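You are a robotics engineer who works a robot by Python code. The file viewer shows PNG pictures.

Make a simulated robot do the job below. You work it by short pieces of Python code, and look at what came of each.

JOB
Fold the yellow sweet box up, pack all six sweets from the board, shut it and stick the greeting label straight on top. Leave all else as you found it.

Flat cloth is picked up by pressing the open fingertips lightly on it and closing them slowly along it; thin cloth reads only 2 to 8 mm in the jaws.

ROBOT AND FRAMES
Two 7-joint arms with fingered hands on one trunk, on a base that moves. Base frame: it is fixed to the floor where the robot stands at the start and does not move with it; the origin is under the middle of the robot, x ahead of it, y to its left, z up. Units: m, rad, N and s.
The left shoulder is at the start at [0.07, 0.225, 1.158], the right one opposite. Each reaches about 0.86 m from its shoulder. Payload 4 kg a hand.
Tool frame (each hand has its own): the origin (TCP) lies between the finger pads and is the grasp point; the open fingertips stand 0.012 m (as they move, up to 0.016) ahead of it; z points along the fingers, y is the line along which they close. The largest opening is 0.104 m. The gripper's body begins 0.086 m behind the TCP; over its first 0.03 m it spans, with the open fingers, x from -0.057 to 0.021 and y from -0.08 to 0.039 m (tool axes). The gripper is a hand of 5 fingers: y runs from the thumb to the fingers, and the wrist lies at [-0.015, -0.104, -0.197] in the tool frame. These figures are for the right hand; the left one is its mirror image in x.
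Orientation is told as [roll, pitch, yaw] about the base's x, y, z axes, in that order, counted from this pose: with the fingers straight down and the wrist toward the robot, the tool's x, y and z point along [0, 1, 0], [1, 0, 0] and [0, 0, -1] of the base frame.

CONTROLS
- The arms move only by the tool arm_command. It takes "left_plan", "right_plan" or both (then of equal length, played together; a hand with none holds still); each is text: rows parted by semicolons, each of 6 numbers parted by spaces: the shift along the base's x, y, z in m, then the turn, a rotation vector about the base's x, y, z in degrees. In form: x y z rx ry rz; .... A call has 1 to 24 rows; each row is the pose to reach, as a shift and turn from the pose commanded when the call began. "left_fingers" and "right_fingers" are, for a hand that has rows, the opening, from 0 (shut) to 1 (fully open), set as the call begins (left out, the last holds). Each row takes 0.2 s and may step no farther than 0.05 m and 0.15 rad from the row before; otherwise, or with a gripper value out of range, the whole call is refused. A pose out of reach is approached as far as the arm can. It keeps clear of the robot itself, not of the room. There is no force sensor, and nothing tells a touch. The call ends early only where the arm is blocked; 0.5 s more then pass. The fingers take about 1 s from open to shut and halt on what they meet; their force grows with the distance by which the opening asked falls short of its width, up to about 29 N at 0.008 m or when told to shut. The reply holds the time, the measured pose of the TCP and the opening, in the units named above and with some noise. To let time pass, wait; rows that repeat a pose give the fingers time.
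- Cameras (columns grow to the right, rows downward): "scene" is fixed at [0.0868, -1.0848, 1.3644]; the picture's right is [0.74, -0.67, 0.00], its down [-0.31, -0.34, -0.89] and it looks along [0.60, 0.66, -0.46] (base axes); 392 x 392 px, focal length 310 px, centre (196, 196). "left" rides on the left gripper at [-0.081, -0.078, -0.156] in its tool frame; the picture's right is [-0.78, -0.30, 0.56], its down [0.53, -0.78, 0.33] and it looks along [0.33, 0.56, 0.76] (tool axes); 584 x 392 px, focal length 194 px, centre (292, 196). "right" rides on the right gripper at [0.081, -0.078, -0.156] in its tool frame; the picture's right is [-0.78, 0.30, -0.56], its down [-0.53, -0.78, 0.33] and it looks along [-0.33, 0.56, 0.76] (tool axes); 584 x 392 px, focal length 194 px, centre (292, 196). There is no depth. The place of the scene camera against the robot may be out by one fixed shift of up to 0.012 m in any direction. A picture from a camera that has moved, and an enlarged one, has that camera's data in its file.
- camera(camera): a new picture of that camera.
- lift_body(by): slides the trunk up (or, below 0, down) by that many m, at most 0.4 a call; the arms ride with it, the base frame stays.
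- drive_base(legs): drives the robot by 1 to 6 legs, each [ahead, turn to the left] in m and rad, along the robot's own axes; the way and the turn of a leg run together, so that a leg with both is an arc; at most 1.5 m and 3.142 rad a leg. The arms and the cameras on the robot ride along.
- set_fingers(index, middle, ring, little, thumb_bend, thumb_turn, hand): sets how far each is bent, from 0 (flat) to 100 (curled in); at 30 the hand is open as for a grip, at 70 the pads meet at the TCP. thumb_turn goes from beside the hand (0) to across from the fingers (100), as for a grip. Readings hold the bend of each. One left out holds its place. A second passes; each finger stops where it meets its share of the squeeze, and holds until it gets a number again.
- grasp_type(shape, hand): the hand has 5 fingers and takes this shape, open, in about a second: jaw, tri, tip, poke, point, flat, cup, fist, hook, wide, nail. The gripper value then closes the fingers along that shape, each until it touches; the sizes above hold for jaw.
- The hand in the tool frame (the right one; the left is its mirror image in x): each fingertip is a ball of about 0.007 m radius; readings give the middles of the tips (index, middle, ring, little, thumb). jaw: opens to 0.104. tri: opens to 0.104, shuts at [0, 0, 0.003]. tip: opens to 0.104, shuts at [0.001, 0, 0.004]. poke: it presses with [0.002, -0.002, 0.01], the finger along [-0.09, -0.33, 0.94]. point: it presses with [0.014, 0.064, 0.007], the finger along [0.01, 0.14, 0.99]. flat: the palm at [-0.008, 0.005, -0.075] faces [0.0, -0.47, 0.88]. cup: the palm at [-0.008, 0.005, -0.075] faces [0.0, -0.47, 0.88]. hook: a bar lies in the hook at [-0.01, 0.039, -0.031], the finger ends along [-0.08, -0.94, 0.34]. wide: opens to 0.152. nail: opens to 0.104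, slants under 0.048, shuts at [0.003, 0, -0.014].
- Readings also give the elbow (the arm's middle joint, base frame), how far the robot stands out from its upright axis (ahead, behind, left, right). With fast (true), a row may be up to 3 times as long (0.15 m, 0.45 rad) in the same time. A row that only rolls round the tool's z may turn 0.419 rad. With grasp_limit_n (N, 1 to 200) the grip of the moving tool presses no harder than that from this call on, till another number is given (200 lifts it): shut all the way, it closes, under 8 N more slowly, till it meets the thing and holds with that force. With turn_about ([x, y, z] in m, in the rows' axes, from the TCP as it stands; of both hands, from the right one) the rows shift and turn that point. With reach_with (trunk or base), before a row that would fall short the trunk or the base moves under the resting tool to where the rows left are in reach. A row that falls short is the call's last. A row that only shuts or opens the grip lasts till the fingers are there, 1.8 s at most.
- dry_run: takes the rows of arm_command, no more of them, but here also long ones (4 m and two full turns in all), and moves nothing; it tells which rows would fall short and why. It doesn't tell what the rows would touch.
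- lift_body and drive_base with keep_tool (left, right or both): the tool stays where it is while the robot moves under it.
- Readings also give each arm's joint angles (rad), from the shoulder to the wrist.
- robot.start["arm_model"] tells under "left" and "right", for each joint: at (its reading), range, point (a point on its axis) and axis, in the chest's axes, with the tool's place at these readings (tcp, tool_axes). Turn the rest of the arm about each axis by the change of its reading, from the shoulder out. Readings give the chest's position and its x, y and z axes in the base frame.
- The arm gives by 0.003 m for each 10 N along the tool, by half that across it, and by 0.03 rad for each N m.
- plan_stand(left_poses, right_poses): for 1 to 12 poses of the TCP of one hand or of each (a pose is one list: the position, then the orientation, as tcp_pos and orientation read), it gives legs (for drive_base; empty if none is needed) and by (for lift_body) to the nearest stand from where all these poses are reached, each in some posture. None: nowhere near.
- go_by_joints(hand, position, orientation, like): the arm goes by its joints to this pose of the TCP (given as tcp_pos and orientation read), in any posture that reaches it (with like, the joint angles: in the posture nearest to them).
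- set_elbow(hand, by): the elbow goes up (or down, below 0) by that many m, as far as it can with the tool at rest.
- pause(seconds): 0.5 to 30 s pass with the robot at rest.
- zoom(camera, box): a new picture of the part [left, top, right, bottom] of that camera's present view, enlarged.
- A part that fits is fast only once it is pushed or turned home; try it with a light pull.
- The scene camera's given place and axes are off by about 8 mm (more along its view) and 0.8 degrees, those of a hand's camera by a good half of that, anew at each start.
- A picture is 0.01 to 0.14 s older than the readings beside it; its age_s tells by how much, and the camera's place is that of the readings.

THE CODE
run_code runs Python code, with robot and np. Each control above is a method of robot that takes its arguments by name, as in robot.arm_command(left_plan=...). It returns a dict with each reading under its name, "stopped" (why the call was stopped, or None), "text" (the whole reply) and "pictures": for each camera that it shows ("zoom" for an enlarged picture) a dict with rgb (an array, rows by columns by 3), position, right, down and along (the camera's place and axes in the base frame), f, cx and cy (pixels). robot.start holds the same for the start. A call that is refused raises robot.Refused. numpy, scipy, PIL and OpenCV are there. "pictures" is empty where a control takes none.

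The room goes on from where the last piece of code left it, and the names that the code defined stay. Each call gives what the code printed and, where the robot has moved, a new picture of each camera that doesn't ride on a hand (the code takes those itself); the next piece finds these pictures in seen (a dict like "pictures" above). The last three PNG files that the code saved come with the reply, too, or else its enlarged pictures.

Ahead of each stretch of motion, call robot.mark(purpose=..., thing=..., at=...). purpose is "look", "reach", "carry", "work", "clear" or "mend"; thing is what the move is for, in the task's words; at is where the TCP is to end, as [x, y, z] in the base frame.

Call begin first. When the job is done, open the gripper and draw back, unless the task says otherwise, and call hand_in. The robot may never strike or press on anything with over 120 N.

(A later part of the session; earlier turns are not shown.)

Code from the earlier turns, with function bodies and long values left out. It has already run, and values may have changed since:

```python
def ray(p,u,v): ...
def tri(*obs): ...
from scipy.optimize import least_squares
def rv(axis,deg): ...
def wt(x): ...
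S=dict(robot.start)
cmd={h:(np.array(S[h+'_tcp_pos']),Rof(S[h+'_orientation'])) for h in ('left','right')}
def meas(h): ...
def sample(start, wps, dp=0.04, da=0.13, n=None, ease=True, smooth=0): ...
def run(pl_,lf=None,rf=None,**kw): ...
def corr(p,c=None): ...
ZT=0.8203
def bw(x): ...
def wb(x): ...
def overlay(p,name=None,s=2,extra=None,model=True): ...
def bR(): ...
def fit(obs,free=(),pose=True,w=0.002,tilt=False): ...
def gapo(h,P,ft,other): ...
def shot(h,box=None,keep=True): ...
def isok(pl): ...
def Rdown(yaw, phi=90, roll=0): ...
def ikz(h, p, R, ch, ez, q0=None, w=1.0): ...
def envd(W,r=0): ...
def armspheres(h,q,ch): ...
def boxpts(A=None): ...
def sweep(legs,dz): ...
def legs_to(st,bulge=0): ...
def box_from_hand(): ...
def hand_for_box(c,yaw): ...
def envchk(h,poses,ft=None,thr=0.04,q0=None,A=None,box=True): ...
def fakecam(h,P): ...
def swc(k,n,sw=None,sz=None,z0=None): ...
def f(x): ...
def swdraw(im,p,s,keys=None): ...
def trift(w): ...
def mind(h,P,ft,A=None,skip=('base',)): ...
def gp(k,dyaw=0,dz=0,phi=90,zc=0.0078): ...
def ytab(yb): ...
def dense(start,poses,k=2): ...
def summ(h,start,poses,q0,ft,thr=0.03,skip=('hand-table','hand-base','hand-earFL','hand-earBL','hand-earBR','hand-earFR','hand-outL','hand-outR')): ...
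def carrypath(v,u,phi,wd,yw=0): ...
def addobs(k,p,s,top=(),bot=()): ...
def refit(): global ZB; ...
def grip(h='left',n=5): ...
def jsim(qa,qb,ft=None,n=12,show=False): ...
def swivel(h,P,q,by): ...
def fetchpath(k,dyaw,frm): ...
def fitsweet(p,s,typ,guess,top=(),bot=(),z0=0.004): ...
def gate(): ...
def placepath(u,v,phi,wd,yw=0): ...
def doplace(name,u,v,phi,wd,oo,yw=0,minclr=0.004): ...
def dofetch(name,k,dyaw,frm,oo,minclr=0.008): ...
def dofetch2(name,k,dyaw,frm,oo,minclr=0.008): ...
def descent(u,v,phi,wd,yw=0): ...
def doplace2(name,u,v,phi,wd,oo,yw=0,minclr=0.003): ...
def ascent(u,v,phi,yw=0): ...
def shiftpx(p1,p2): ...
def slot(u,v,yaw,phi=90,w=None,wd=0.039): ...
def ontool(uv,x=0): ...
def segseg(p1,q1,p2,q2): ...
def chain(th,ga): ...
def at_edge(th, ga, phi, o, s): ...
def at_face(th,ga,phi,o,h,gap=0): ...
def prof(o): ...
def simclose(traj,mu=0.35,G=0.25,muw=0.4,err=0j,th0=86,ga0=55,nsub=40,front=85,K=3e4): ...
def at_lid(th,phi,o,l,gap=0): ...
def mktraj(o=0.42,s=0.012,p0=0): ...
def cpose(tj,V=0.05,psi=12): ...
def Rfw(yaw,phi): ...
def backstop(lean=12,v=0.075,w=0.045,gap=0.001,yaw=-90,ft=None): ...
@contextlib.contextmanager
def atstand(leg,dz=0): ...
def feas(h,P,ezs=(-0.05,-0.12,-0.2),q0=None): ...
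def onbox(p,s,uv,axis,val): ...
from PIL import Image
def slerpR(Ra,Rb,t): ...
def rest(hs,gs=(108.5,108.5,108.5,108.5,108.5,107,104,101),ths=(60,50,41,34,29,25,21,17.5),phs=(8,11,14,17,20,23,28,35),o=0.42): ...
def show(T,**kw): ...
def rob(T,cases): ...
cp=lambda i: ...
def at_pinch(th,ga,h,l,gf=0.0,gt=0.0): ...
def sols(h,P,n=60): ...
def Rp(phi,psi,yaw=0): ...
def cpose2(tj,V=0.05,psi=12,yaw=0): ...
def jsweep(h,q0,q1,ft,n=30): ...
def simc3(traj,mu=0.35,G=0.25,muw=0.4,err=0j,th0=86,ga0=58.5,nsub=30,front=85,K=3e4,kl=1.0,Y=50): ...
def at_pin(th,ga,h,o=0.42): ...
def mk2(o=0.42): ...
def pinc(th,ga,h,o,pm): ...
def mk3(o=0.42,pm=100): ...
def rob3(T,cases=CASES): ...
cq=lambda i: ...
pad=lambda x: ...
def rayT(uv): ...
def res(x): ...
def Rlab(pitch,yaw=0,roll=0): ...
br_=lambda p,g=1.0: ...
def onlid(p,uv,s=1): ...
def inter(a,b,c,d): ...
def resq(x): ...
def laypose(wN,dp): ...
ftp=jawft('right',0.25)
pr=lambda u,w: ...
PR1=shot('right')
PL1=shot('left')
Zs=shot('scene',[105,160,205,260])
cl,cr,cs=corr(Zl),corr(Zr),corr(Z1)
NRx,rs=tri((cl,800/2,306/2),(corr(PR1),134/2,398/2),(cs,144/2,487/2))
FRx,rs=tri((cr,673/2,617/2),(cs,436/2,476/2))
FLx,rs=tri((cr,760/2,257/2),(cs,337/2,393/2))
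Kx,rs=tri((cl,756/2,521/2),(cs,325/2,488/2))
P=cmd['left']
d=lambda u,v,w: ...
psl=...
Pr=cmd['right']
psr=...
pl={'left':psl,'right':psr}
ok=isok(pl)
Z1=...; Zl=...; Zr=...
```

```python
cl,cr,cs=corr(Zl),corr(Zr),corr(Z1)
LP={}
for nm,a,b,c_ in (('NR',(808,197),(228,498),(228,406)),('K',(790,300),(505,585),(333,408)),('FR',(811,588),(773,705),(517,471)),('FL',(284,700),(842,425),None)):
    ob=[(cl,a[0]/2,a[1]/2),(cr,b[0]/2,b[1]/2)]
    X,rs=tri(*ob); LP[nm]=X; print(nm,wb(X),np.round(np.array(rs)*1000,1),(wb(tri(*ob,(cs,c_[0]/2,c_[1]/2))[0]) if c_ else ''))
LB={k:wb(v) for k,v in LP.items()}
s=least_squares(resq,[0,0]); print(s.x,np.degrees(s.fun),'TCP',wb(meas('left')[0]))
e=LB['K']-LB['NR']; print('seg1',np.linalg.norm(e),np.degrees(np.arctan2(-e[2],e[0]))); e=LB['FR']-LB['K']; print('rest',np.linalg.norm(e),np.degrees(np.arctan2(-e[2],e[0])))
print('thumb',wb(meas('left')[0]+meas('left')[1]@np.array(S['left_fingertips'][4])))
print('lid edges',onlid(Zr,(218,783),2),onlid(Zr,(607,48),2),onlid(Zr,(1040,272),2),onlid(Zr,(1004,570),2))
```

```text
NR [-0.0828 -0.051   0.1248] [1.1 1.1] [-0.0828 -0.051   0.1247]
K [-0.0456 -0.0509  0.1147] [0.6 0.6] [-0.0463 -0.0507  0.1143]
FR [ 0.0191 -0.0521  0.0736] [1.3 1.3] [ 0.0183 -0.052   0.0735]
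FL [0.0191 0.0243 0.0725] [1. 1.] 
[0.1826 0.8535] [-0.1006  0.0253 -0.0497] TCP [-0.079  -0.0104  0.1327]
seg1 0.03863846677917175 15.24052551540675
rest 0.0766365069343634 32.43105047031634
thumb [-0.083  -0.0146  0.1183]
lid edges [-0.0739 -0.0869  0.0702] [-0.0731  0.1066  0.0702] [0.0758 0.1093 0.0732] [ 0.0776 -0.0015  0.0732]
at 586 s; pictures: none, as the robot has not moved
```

```python
pm_=wb(meas('left')[0]); bias=np.array([0.001,0.0016,0.0002]); Rc=rv(bR()@[1,0,0],0.6)@rv([0,0,1],0.15)@cmd['left'][1]
cx=lambda X:X[0]+1j*X[2]
KT=cx(pm_)-cx(LB['K'])          # TCP seen from the first hinge
vT=pm_[1]+(-0.0205-(LB['FR'][1]+LB['FL'][1])/2)
def layK(wk,dp,uk=None):
    uk=0.057-np.sqrt(0.0767**2-(wk-0.0732)**2) if uk is None else uk
    t=uk+1j*wk+KT*np.exp(-1j*np.radians(dp))
    return (bw(np.array([t.real,vT,t.imag])-bias),rv(bR()@[0,1,0],dp)@Rc)
P=cmd['left']; H1=layK(0.120,0,uk=-0.0077)
psl=[(P[0]+(H1[0]-P[0])*t+[0,0,z],slerpR(P[1],H1[1],t)) for t,z in ((0.12,0.003),(0.4,0.004),(0.72,0.002),(0.94,0.0))]+[layK(0.117,0,uk=-0.0077),layK(0.1135,0.5)]
psl+=[layK(w,d) for w,d in ((0.108,2),(0.101,4.5),(0.093,7.5),(0.086,10.5),(0.080,13),(0.076,15),(0.0745,16))]
fo=np.array(S['left_fingertips'])
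for P_ in psl[3:]: print(wb(P_[0]),mind('left',P_,fo))
RP=Rdown(ytab(78),90); pr=lambda u,w:(bw([u,-0.0215,w]),RP)
HV=pr(0.036,0.100)
psr=[cmd['right']]*5+sample(cmd['right'],[HV],n=len(psl)-5)
sync_=dict(S); print(gapo('right',pr(0.036,0.08),ftp,psl[-1]),gapo('right',pr(-0.002,0.08),ftp,psl[-1]),gapo('right',pr(-0.002,0.095),ftp,psl[-1]))
pl={'left':psl,'right':psr}; ok=isok(pl); print(ok)
if ok[0] and mind('left',psl[-1],fo)[0]>0.002:
    robot.mark(purpose='mend',thing='greeting label',at=[float(x) for x in psl[-1][0]])
    run(pl)
    Zr=shot('right',[110,130,350,291]); Z1=shot('scene',[115,150,195,230]); Zl=shot('left',[255,205,375,286])
    TG=[bw([a,-0.0205+b,0.072]) for a in (-0.059,0.057) for b in (-0.038,0.038)]
    Image.fromarray(br_(Zl,1.3)).save('a.png'); overlay(Zr,'b.png',model=False,extra=TG); overlay(Z1,'c.png',model=False,extra=TG); print(np.round(np.array(S['left_fingertips']),4))
```

```text
[-0.0444 -0.0182  0.1375] (np.float64(0.038942935954776964), 'thumb-front')
[-0.0422 -0.0186  0.1348] (np.float64(0.03613176101016504), 'thumb-front')
[-0.0426 -0.0186  0.1316] (np.float64(0.03331523082655724), 'thumb-front')
[-0.0452 -0.0186  0.127 ] (np.float64(0.029891855472111487), 'thumb-front')
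[-0.0474 -0.0186  0.1214] (np.float64(0.026266322736356686), 'thumb-front')
[-0.0489 -0.0186  0.115 ] (np.float64(0.021522343356840563), 'thumb-front')
[-0.0492 -0.0186  0.1096] (np.float64(0.017697411278570812), 'thumb-lid')
[-0.0489 -0.0186  0.1049] (np.float64(0.013271737711284627), 'thumb-lid')
[-0.0483 -0.0186  0.1019] (np.float64(0.010507677391243433), 'thumb-lid')
[-0.0479 -0.0186  0.1008] (np.float64(0.009617905512612043), 'thumb-lid')
thumb-ind 55 palm-mid1 20 ind-mid 20
(True, 'every row is in reach')
left T [0.0335 0.6159 0.1001] err mm [ 1.   0.7 -0.7] deg 0.11 w 0.0126 q [ 0.58  0.1  -1.49  1.59 -1.09 -1.5   1.97]
right T [0.1164 0.6162 0.0992] err mm [-0.   0.2 -0.8] deg 0.46 w 0.0293 q [ 1.23  0.39 -1.27  1.06  1.8  -1.26 -1.15]
[[-0.0091  0.0112  0.0044]
 [ 0.0091  0.0117  0.0048]
 [ 0.0248 -0.0065 -0.0554]
 [ 0.0359 -0.0084 -0.0619]
 [ 0.0002 -0.0158  0.0035]]
at 589 s; pictures: scene, a.png, b.png, c.png
```

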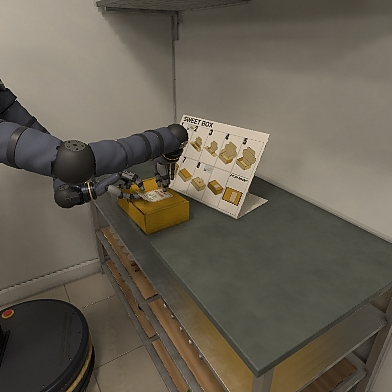

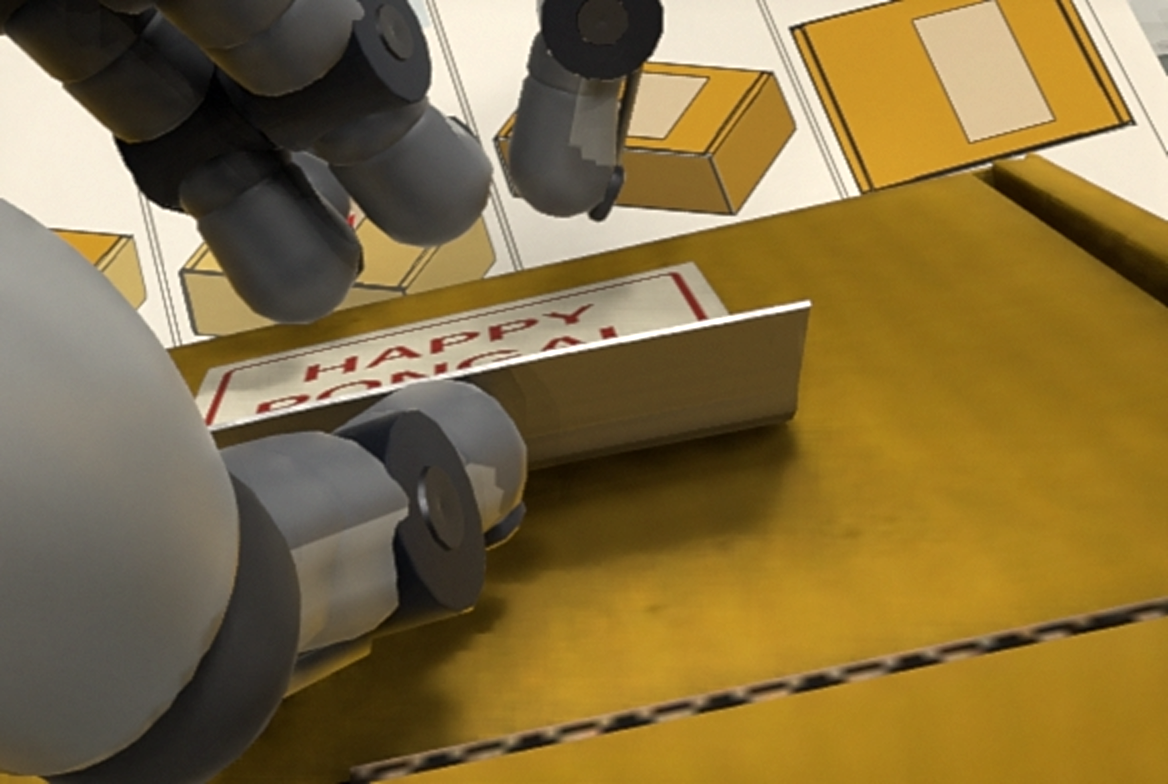

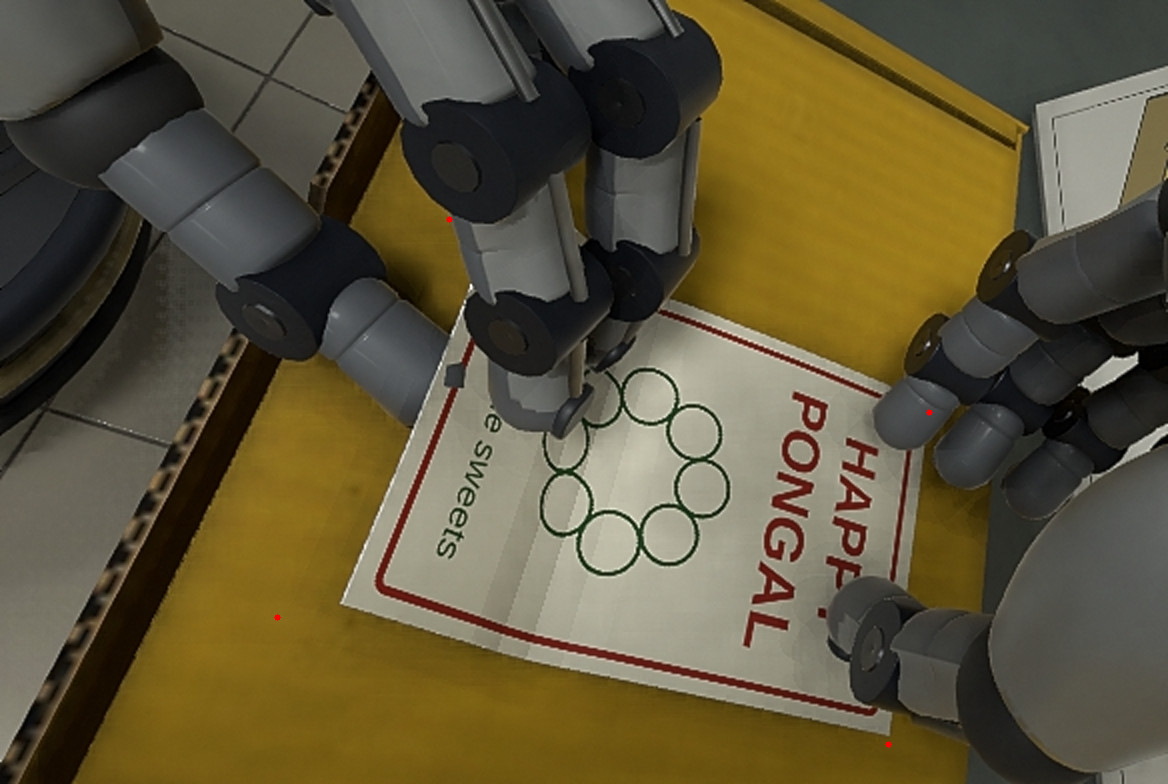

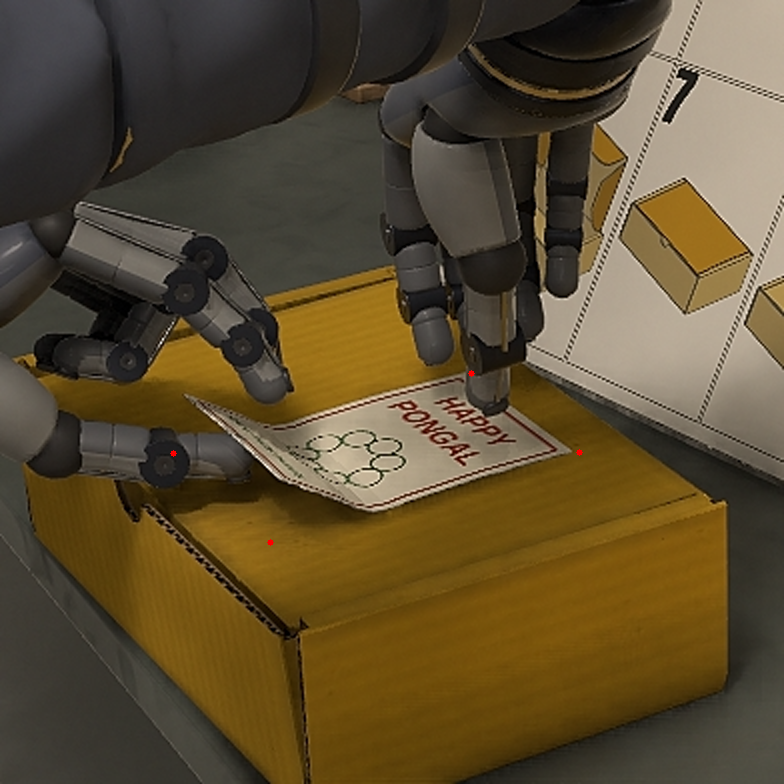

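```python
a_,b_=onlid(Zr,(889,735),2),onlid(Zr,(530,661),2); c_,d_=onlid(Zr,(885,381),2),onlid(Zr,(680,300),2)
print(a_,b_,c_,d_,'yaw',np.degrees(np.arctan2(a_[1]-b_[1],a_[0]-b_[0])),np.degrees(np.arctan2(c_[1]-d_[1],c_[0]-d_[0])))
print('lid',onlid(Zr,(76,783),2),onlid(Zr,(355,220),2),onlid(Zr,(1017,150),2),onlid(Zr,(982,580),2))
yw=np.degrees(np.arctan2(a_[1]-b_[1],a_[0]-b_[0]))
if abs(yw)<1.5:
    ps=[pr(0.036,w) for w in (0.091,0.085,0.082,0.0795)]
    robot.mark(purpose='work',thing='greeting label',at=[float(x) for x in pr(0.001,0.079)[0]])
    run({'right':ps})
    ps=[pr(0.036,0.085),pr(0.031,0.090),pr(0.018,0.092),pr(0.005,0.090),pr(0.001,0.085),pr(0.001,0.081),pr(0.001,0.0785)]
    run({'right':ps})
    Zr=shot('right',[130,140,370,301]); Z1=shot('scene',[115,150,195,230]); Zl=shot('left',[255,205,375,286])
    Image.fromarray(br_(Zl,1.3)).save('a.png'); overlay(Zr,'b.png',model=False,extra=TG); overlay(Z1,'c.png',model=False,extra=TG); print(np.round(np.array(S['left_fingertips']),4))
```

```text
[ 0.0564 -0.0569  0.0728] [-0.0193 -0.0571  0.0713] [0.043  0.0206 0.0725] [-0.0107  0.0204  0.0715] yaw 0.15137555139109093 0.2133911158155513
lid [-0.0738 -0.0841  0.0702] [-0.0735  0.0108  0.0702] [0.0765 0.1107 0.0732] [ 0.077  -0.0194  0.0732]
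right T [0.1185 0.6203 0.0843] err mm [2.1 4.3 4.8] deg 0.54 w 0.0241 q [ 1.21  0.37 -1.26  1.02  1.79 -1.24 -1.18]
right T [0.083  0.6156 0.0831] err mm [1.5 1.1 4.6] deg 0.63 w 0.0282 q [ 1.16  0.49 -1.26  1.25  1.76 -1.21 -1.08]
[[-0.0091  0.0112  0.0044]
 [ 0.0091  0.0117  0.0048]
 [ 0.0248 -0.0065 -0.0554]
 [ 0.0359 -0.0084 -0.0619]
 [ 0.0002 -0.0158  0.0035]]
at 592 s; pictures: scene, a.png, b.png, c.png
```

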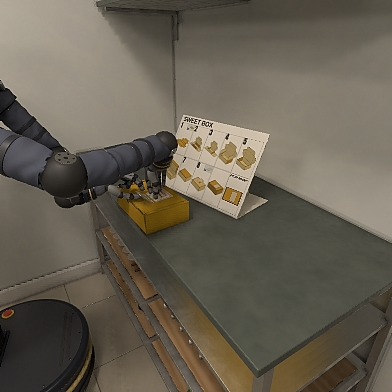

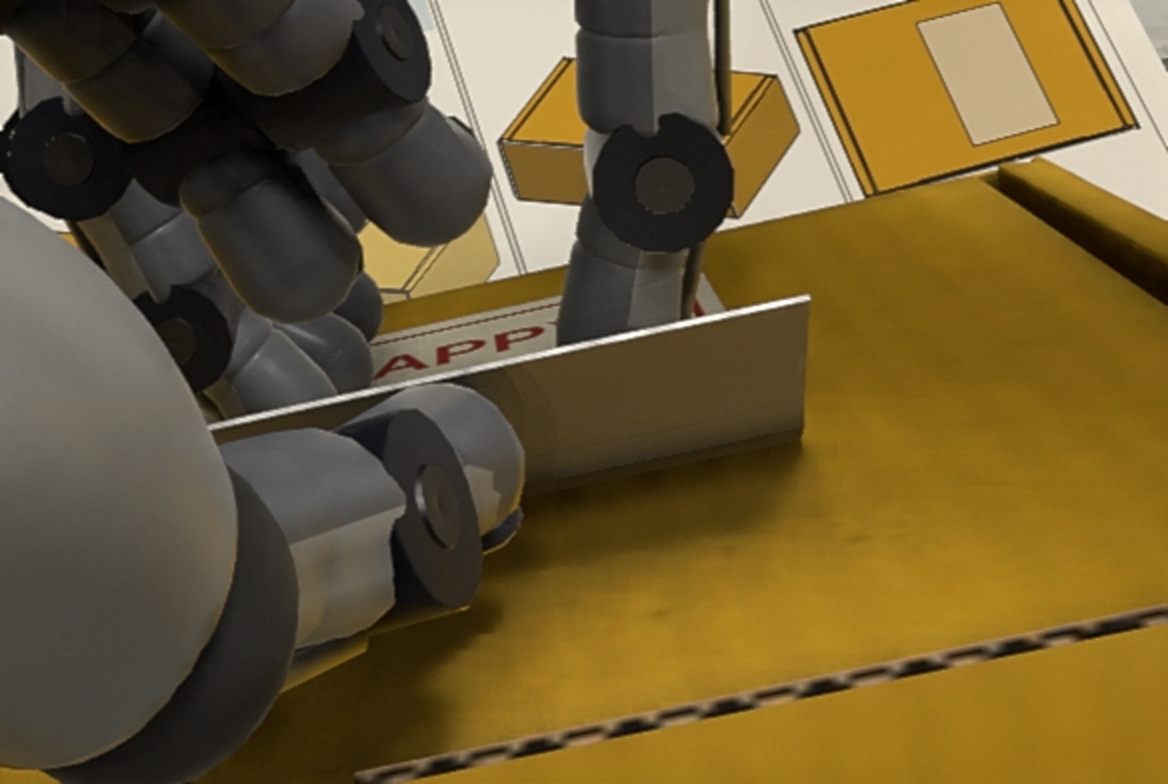

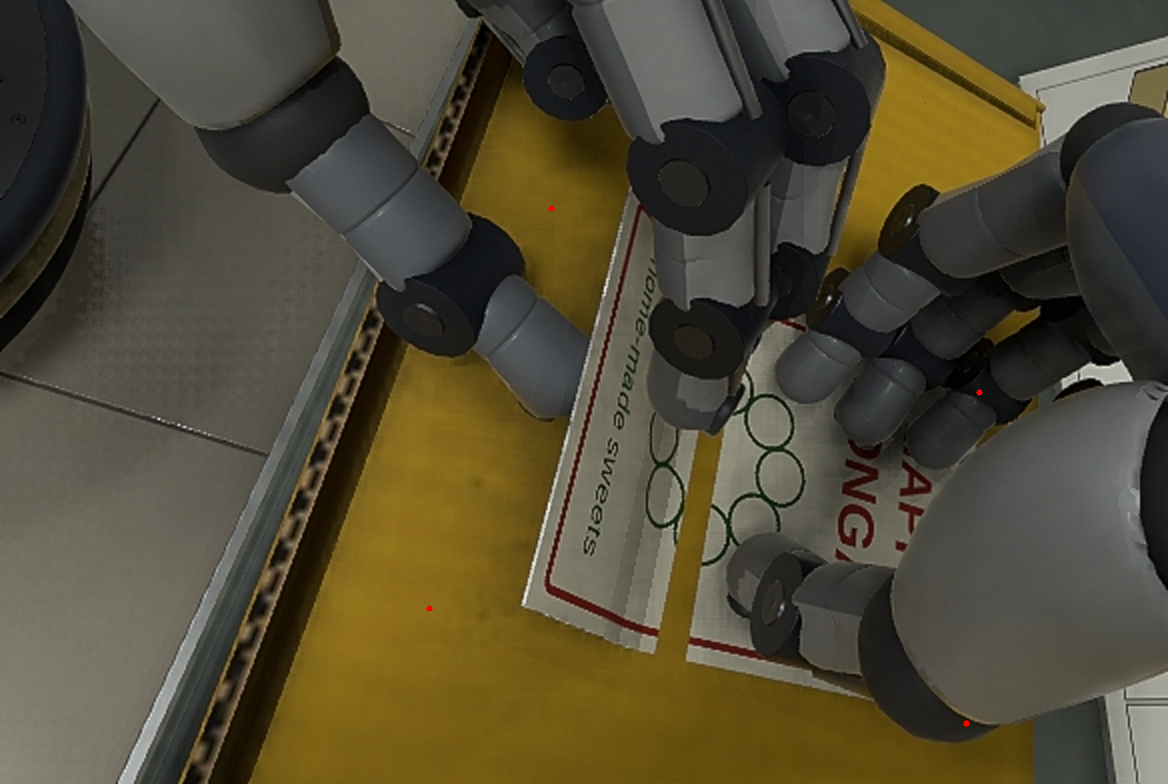

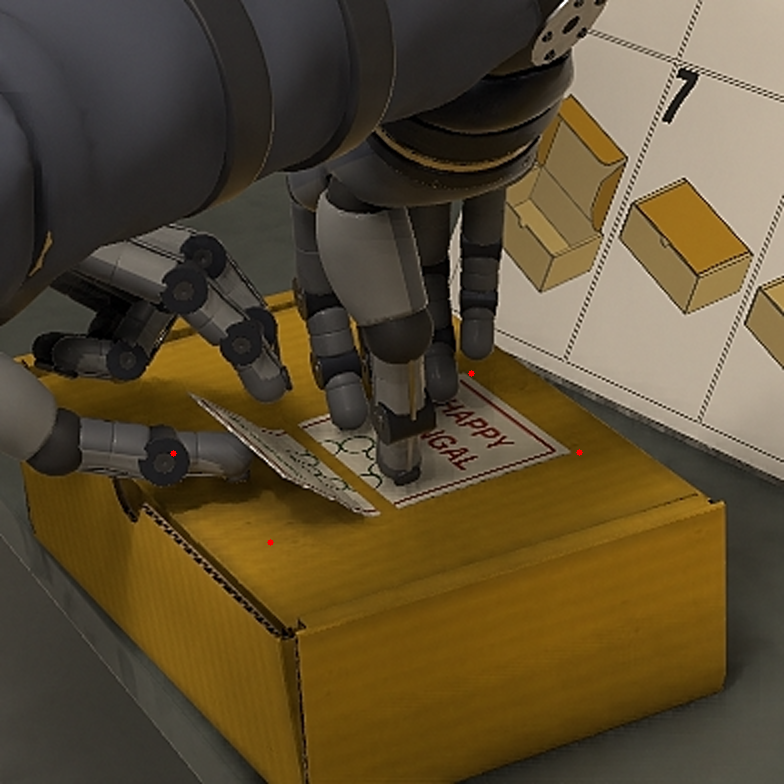

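```python
P=cmd['left']; fo=np.array(S['left_fingertips']); Tt=fo[4]; T0=P[0]+P[1]@Tt; print('thumb',wb(meas('left')[0]+meas('left')[1]@Tt))
def tp(dp,du,dw,dv=0):
    R=rv(bR()@[0,1,0],dp)@P[1]; return (T0+bR()@np.array([du,dv,dw])-R@Tt,R)
ps=[tp(3,-0.0008,-0.002),tp(6,-0.0016,-0.0037),tp(9,-0.0027,-0.005),tp(11,-0.0045,-0.0053),tp(12,-0.007,-0.0053)]
for p in ps: print(mind('left',p,fo),gapo('left',p,fo,meas('right')))
ok=isok({'left':ps}); print(ok)
if ok[0]:
    robot.mark(purpose='clear',thing='greeting label',at=[float(x) for x in ps[-1][0]])
    run({'left':ps})
    Zr=shot('right',[130,140,370,301]); Z1=shot('scene',[115,150,195,230]); Zl=shot('left',[255,205,375,286])
    Image.fromarray(br_(Zl,1.3)).save('a.png'); overlay(Zr,'b.png',model=False,extra=TG); overlay(Z1,'c.png',model=False,extra=TG); print(np.round(np.array(S['left_fingertips']),4),wb(meas('right')[0]))
```

```text
thumb [-0.0537 -0.0203  0.0864]
(np.float64(0.005989063006066178), 'thumb-lid') mid1-ind1 23
(np.float64(0.0043032838494501055), 'thumb-lid') mid1-ind1 22
(np.float64(0.003022679492827838), 'thumb-lid') mid1-ind1 20
(np.float64(0.002754139515868066), 'thumb-lid') mid1-ind1 20
(np.float64(0.0027977705319612717), 'thumb-lid') mid1-ind1 22
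(True, 'every row is in reach')
left T [0.03   0.6161 0.0931] err mm [ 1.7  1.1 -0.8] deg 0.34 w 0.0097 q [ 0.56  0.1  -1.4   1.67 -0.9  -1.48  1.88]
[[-0.0091  0.0112  0.0044]
 [ 0.0091  0.0117  0.0048]
 [ 0.0248 -0.0065 -0.0554]
 [ 0.0359 -0.0084 -0.0619]
 [ 0.0001 -0.0131  0.0038]] [ 0.0024 -0.0203  0.0833]
at 594 s; pictures: scene, a.png, b.png, c.png
```

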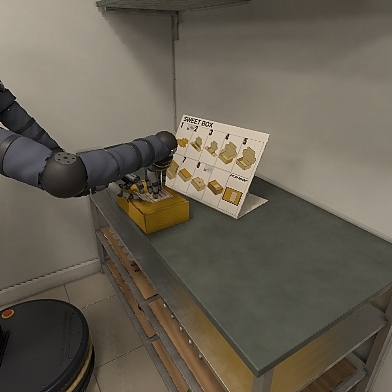

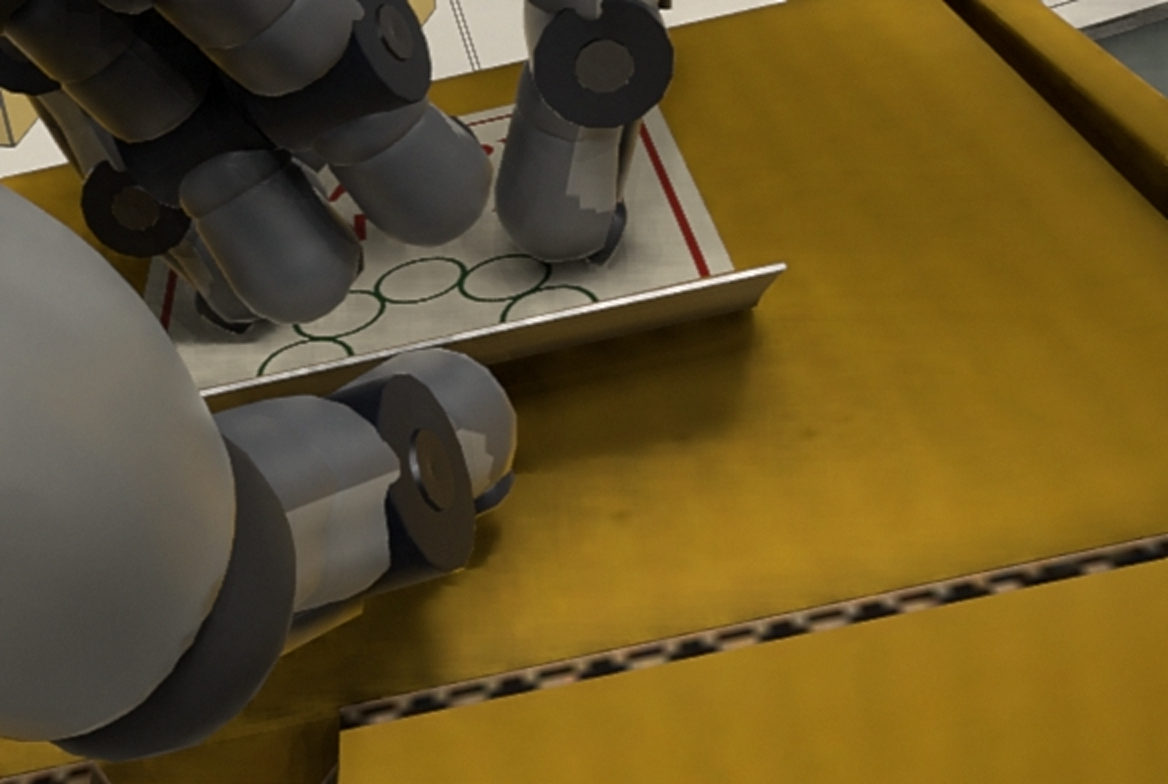

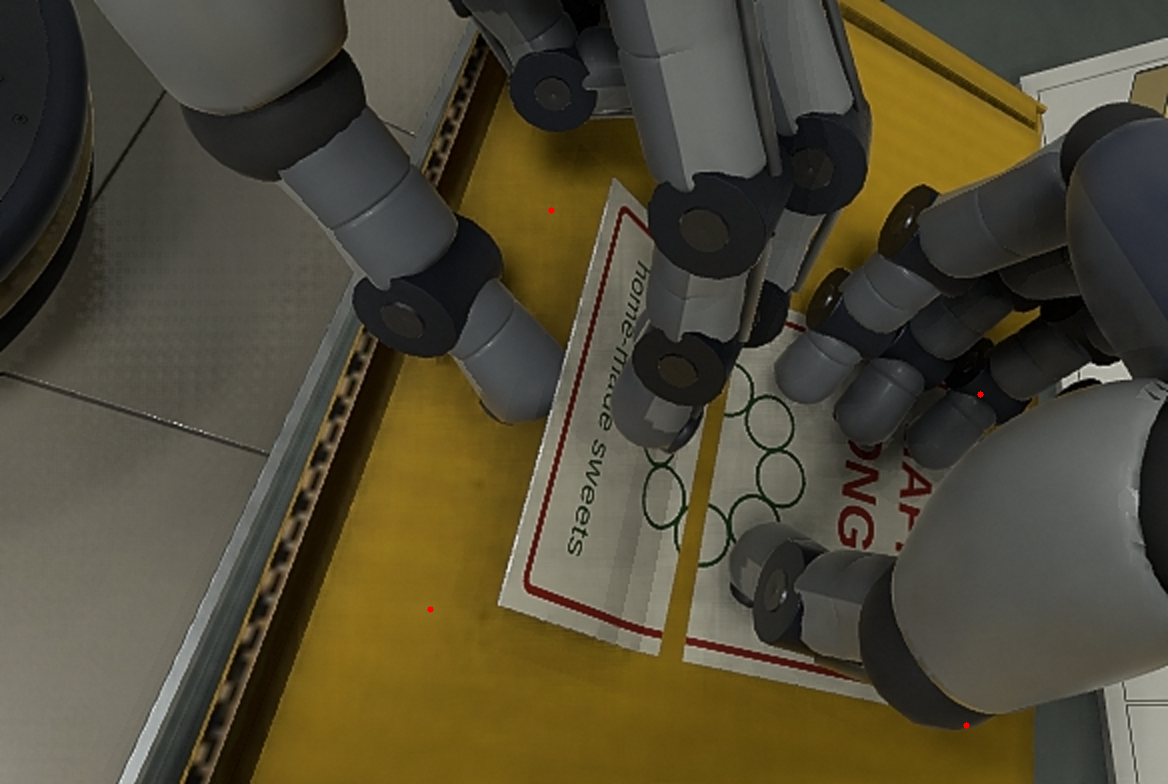

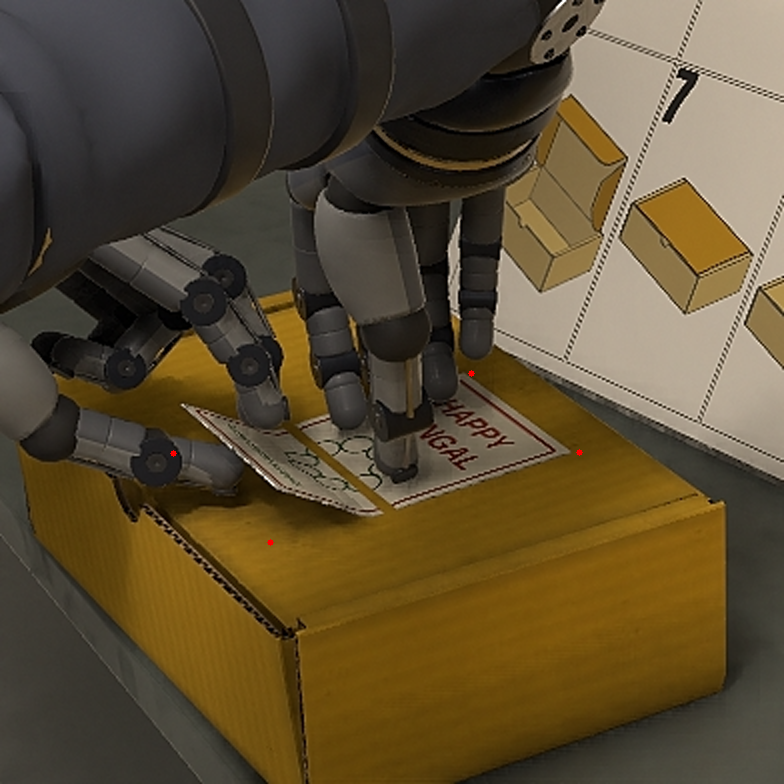

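```python
ps=[tp(12,-0.010,-0.005),tp(12,-0.014,-0.004),tp(11,-0.019,-0.001)]
for p in ps: print(mind('left',p,fo))
robot.mark(purpose='clear',thing='greeting label',at=[float(x) for x in ps[-1][0]])
run({'left':ps})
Zr=shot('right',[130,140,370,301]); Z1=shot('scene',[115,150,195,230]); Zl=shot('left',[255,195,375,276])
Image.fromarray(br_(Zl,1.3)).save('a.png'); overlay(Zr,'b.png',model=False,extra=TG); overlay(Z1,'c.png',model=False,extra=TG); print(np.round(np.array(S['left_fingertips']),4),wb(meas('right')[0]))
```

```text
(np.float64(0.003150082059820005), 'thumb-lid')
(np.float64(0.004219739380725531), 'thumb-lid')
(np.float64(0.007306544498381123), 'thumb-lid')
left T [0.0172 0.6143 0.0985] err mm [ 1.1 -0.3  0.1] deg 0.1 w 0.0097 q [ 0.56  0.09 -1.42  1.7  -0.92 -1.52  1.87]
[[-0.0091  0.0112  0.0044]
 [ 0.0091  0.0117  0.0048]
 [ 0.0248 -0.0065 -0.0554]
 [ 0.0359 -0.0084 -0.0619]
 [ 0.0001 -0.0131  0.0038]] [ 0.0024 -0.0201  0.0832]
at 595 s; pictures: scene, a.png, b.png, c.png
```

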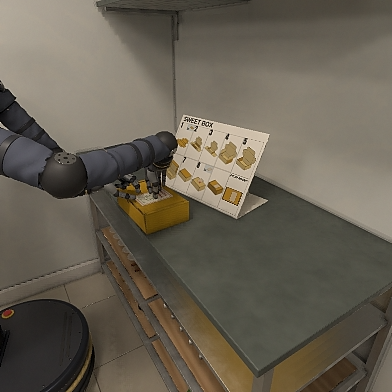

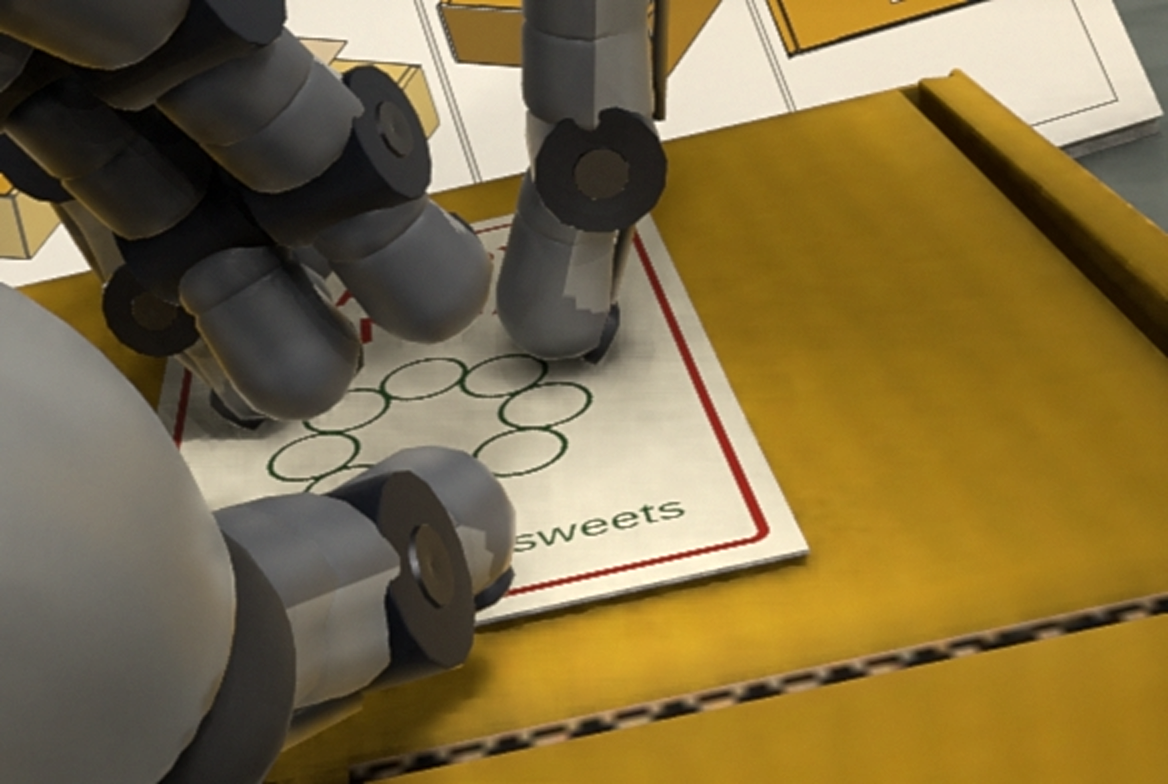

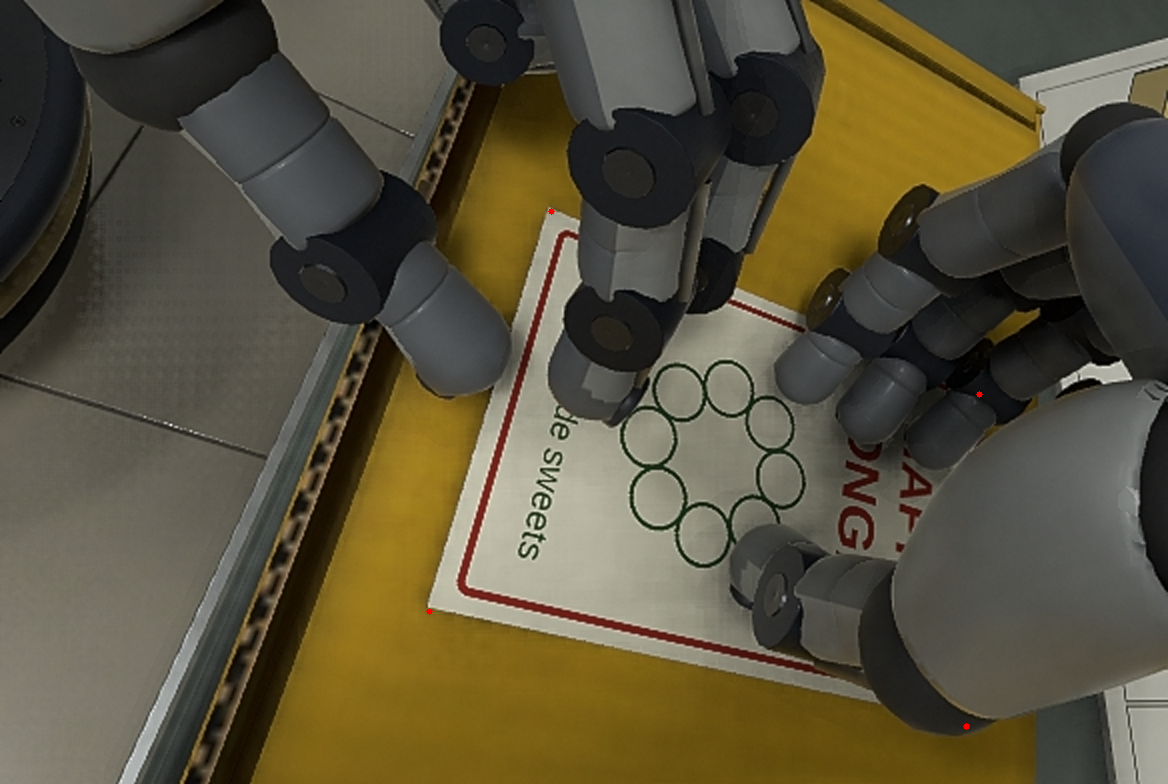

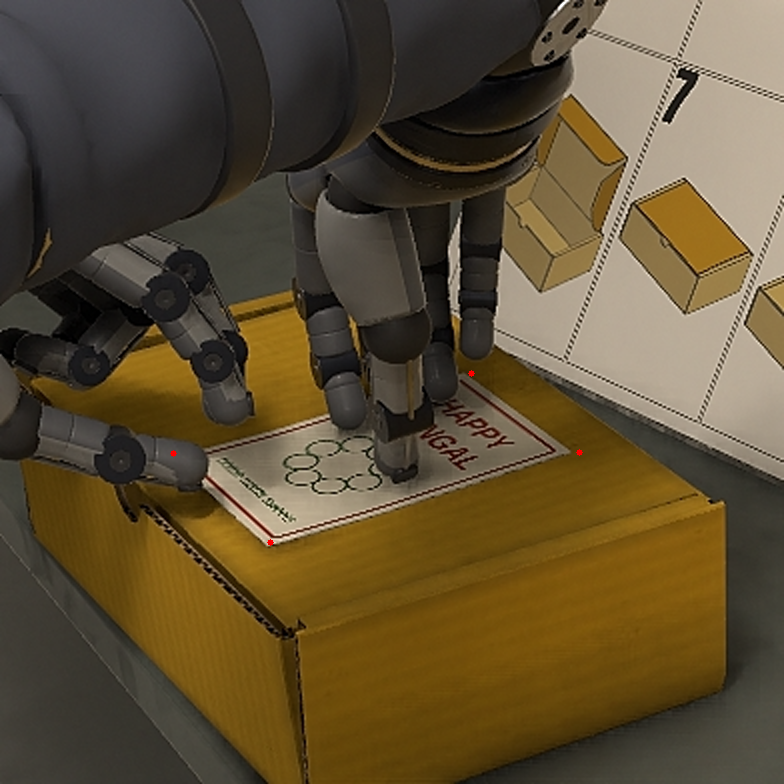

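```python
Pl=cmd['left']; dl=lambda u,v,w:(Pl[0]+bR()@np.array([u,v,w]),Pl[1])
psl=[dl(-0.006,0.002,0.005),dl(-0.02,0.010,0.014),dl(-0.038,0.028,0.022),dl(-0.052,0.052,0.027),dl(-0.062,0.078,0.029),dl(-0.068,0.102,0.03),dl(-0.071,0.12,0.03),dl(-0.072,0.13,0.03),dl(-0.072,0.133,0.03)]
psr=[pr(0.001,0.083),pr(0.0,0.088),pr(-0.008,0.092),pr(-0.023,0.093),pr(-0.037,0.090),pr(-0.042,0.085),pr(-0.043,0.082),pr(-0.043,0.0795),pr(-0.043,0.0775)]
fo2=trift(0.012)
print([(round(mind('left',a,fo2)[0]*1000),gapo('right',b,ftp,a)) for a,b in zip(psl,psr)])
pl={'left':psl,'right':psr}; ok=isok(pl); print(ok)
if ok[0]:
    robot.mark(purpose='work',thing='greeting label',at=[float(x) for x in psr[-1][0]])
    run(pl)
    Zr=shot('right',[170,120,410,281]); Z1=shot('scene',[110,150,200,240]); PL1=shot('left')
    overlay(PL1,'a.png',model=False); overlay(Zr,'b.png',model=False,extra=TG); overlay(Z1,'c.png',model=False,extra=TG); print(wb(meas('right')[0]))
```

```text
[(13, 'palm-mid1 37'), (23, 'palm-mid1 50'), (39, 'ind1-mid 65'), (51, 'ind1-mid 68'), (58, 'ind1-ind 72'), (62, 'ind1-ind 85'), (63, 'ind1-ind 98'), (64, 'ind1-ind 106'), (64, 'ind1-ind 109')]
(True, 'every row is in reach')
left T [-0.0609  0.7451  0.1294] err mm [0.7 0.8 1. ] deg 0.1 w 0.0097 q [ 0.42  0.41 -1.55  2.22 -1.07 -1.71  1.77]
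right T [0.0381 0.6153 0.0817] err mm [0.7 2.8 4.2] deg 0.43 w 0.0271 q [ 1.13  0.61 -1.28  1.47  1.74 -1.16 -0.99]
[-0.0422 -0.0188  0.0817]
at 597 s; pictures: scene, a.png, b.png, c.png
```

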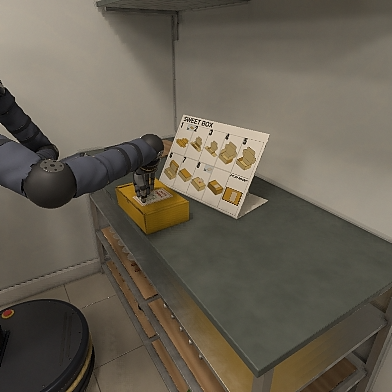

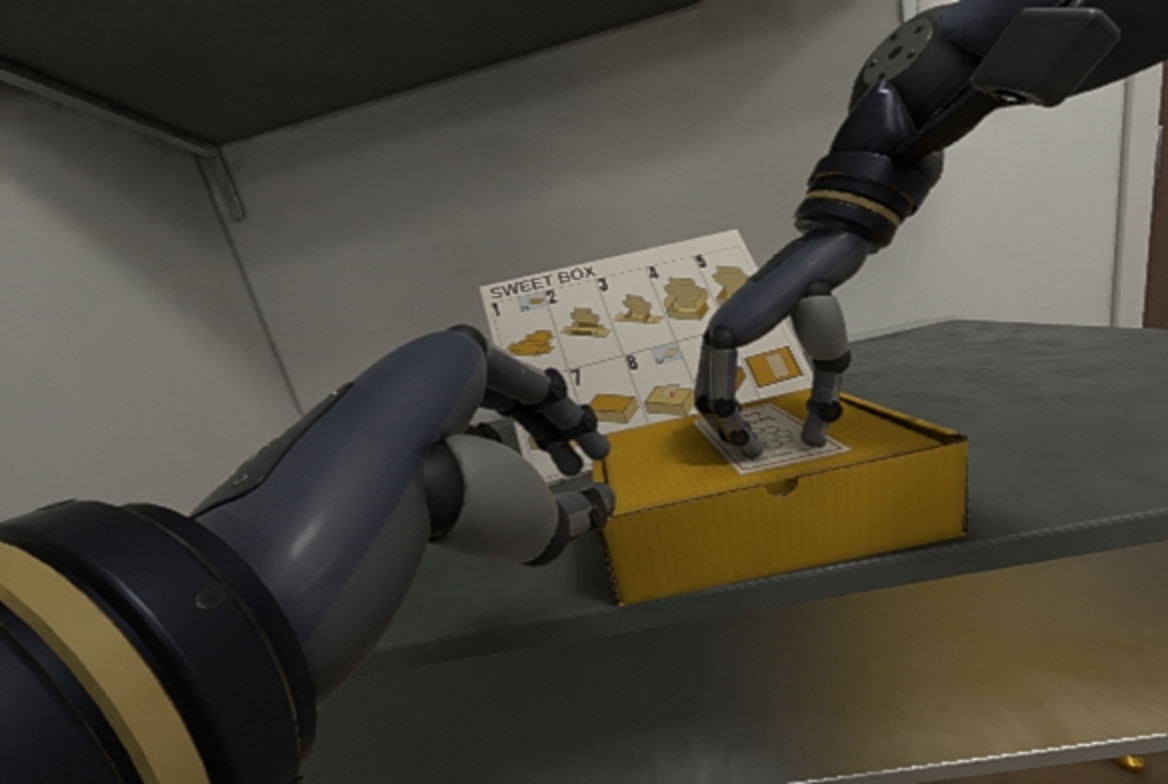

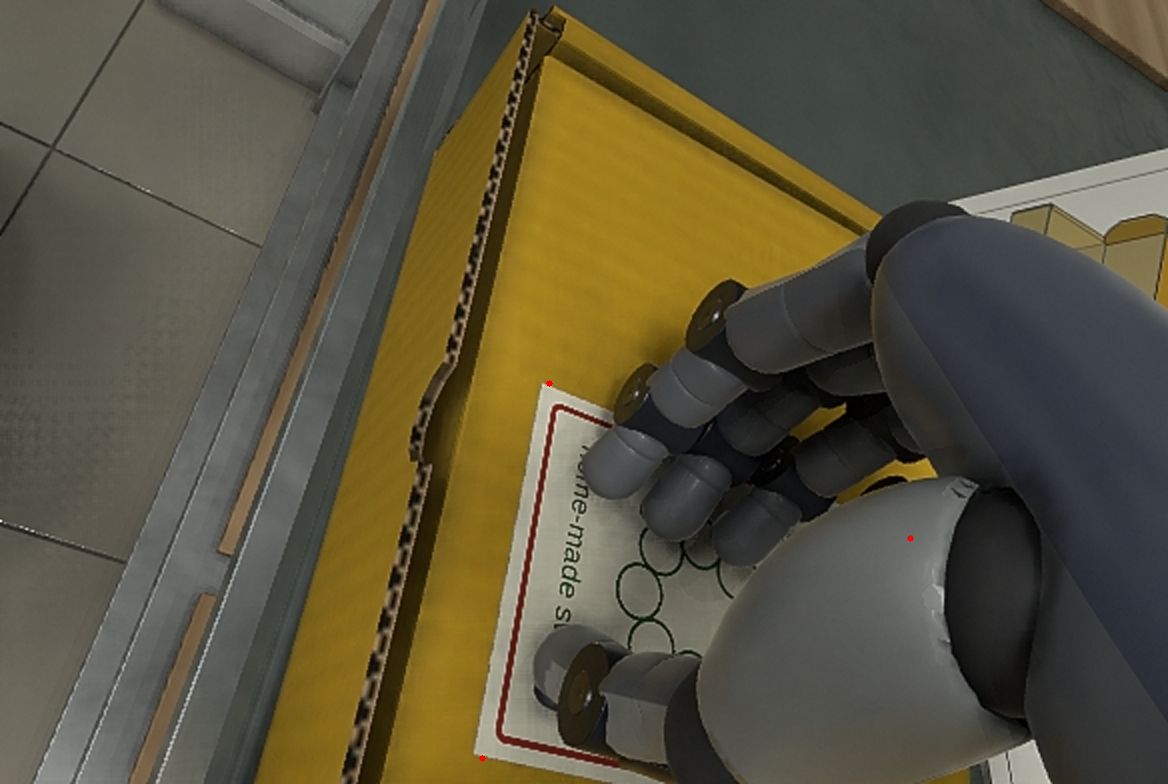

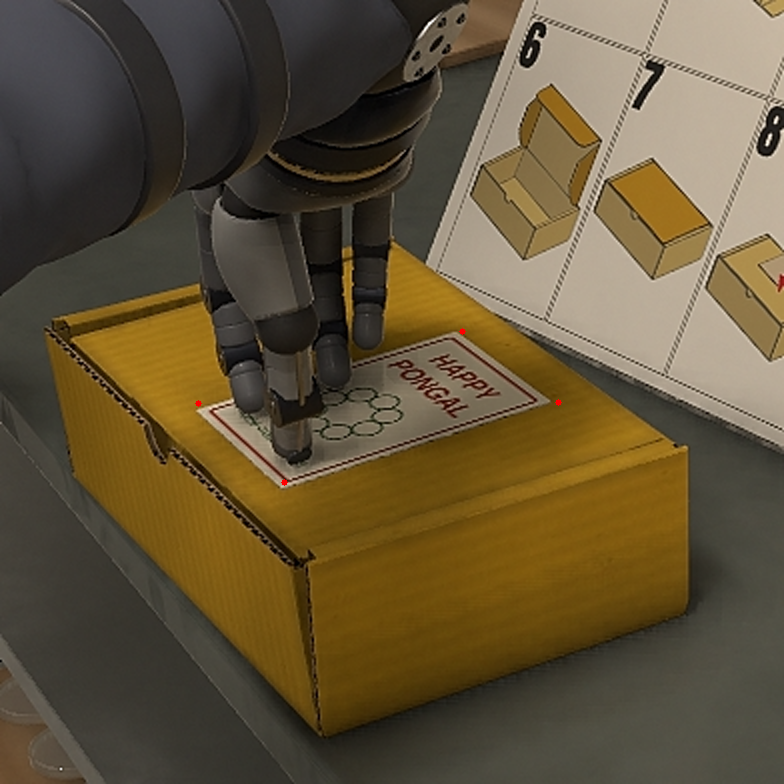

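```python
ps=[pr(u,0.0775) for u in (-0.040,-0.034,-0.027,-0.020,-0.014,-0.011)]
robot.mark(purpose='work',thing='greeting label',at=[float(x) for x in ps[-1][0]])
run({'right':ps})
Zr=shot('right',[150,120,390,281]); Z1=shot('scene',[110,150,200,240]); PL1=shot('left')
overlay(PL1,'a.png',model=False); overlay(Zr,'b.png',model=False,extra=TG); overlay(Z1,'c.png',model=False,extra=TG); print(wb(meas('right')[0]))
```

```text
right T [0.0679 0.6158 0.0836] err mm [-1.5  1.8  6.1] deg 0.55 w 0.025 q [ 1.15  0.52 -1.27  1.31  1.76 -1.2  -1.05]
[-0.0124 -0.0196  0.0836]
at 599 s; pictures: scene, a.png, b.png, c.png
```

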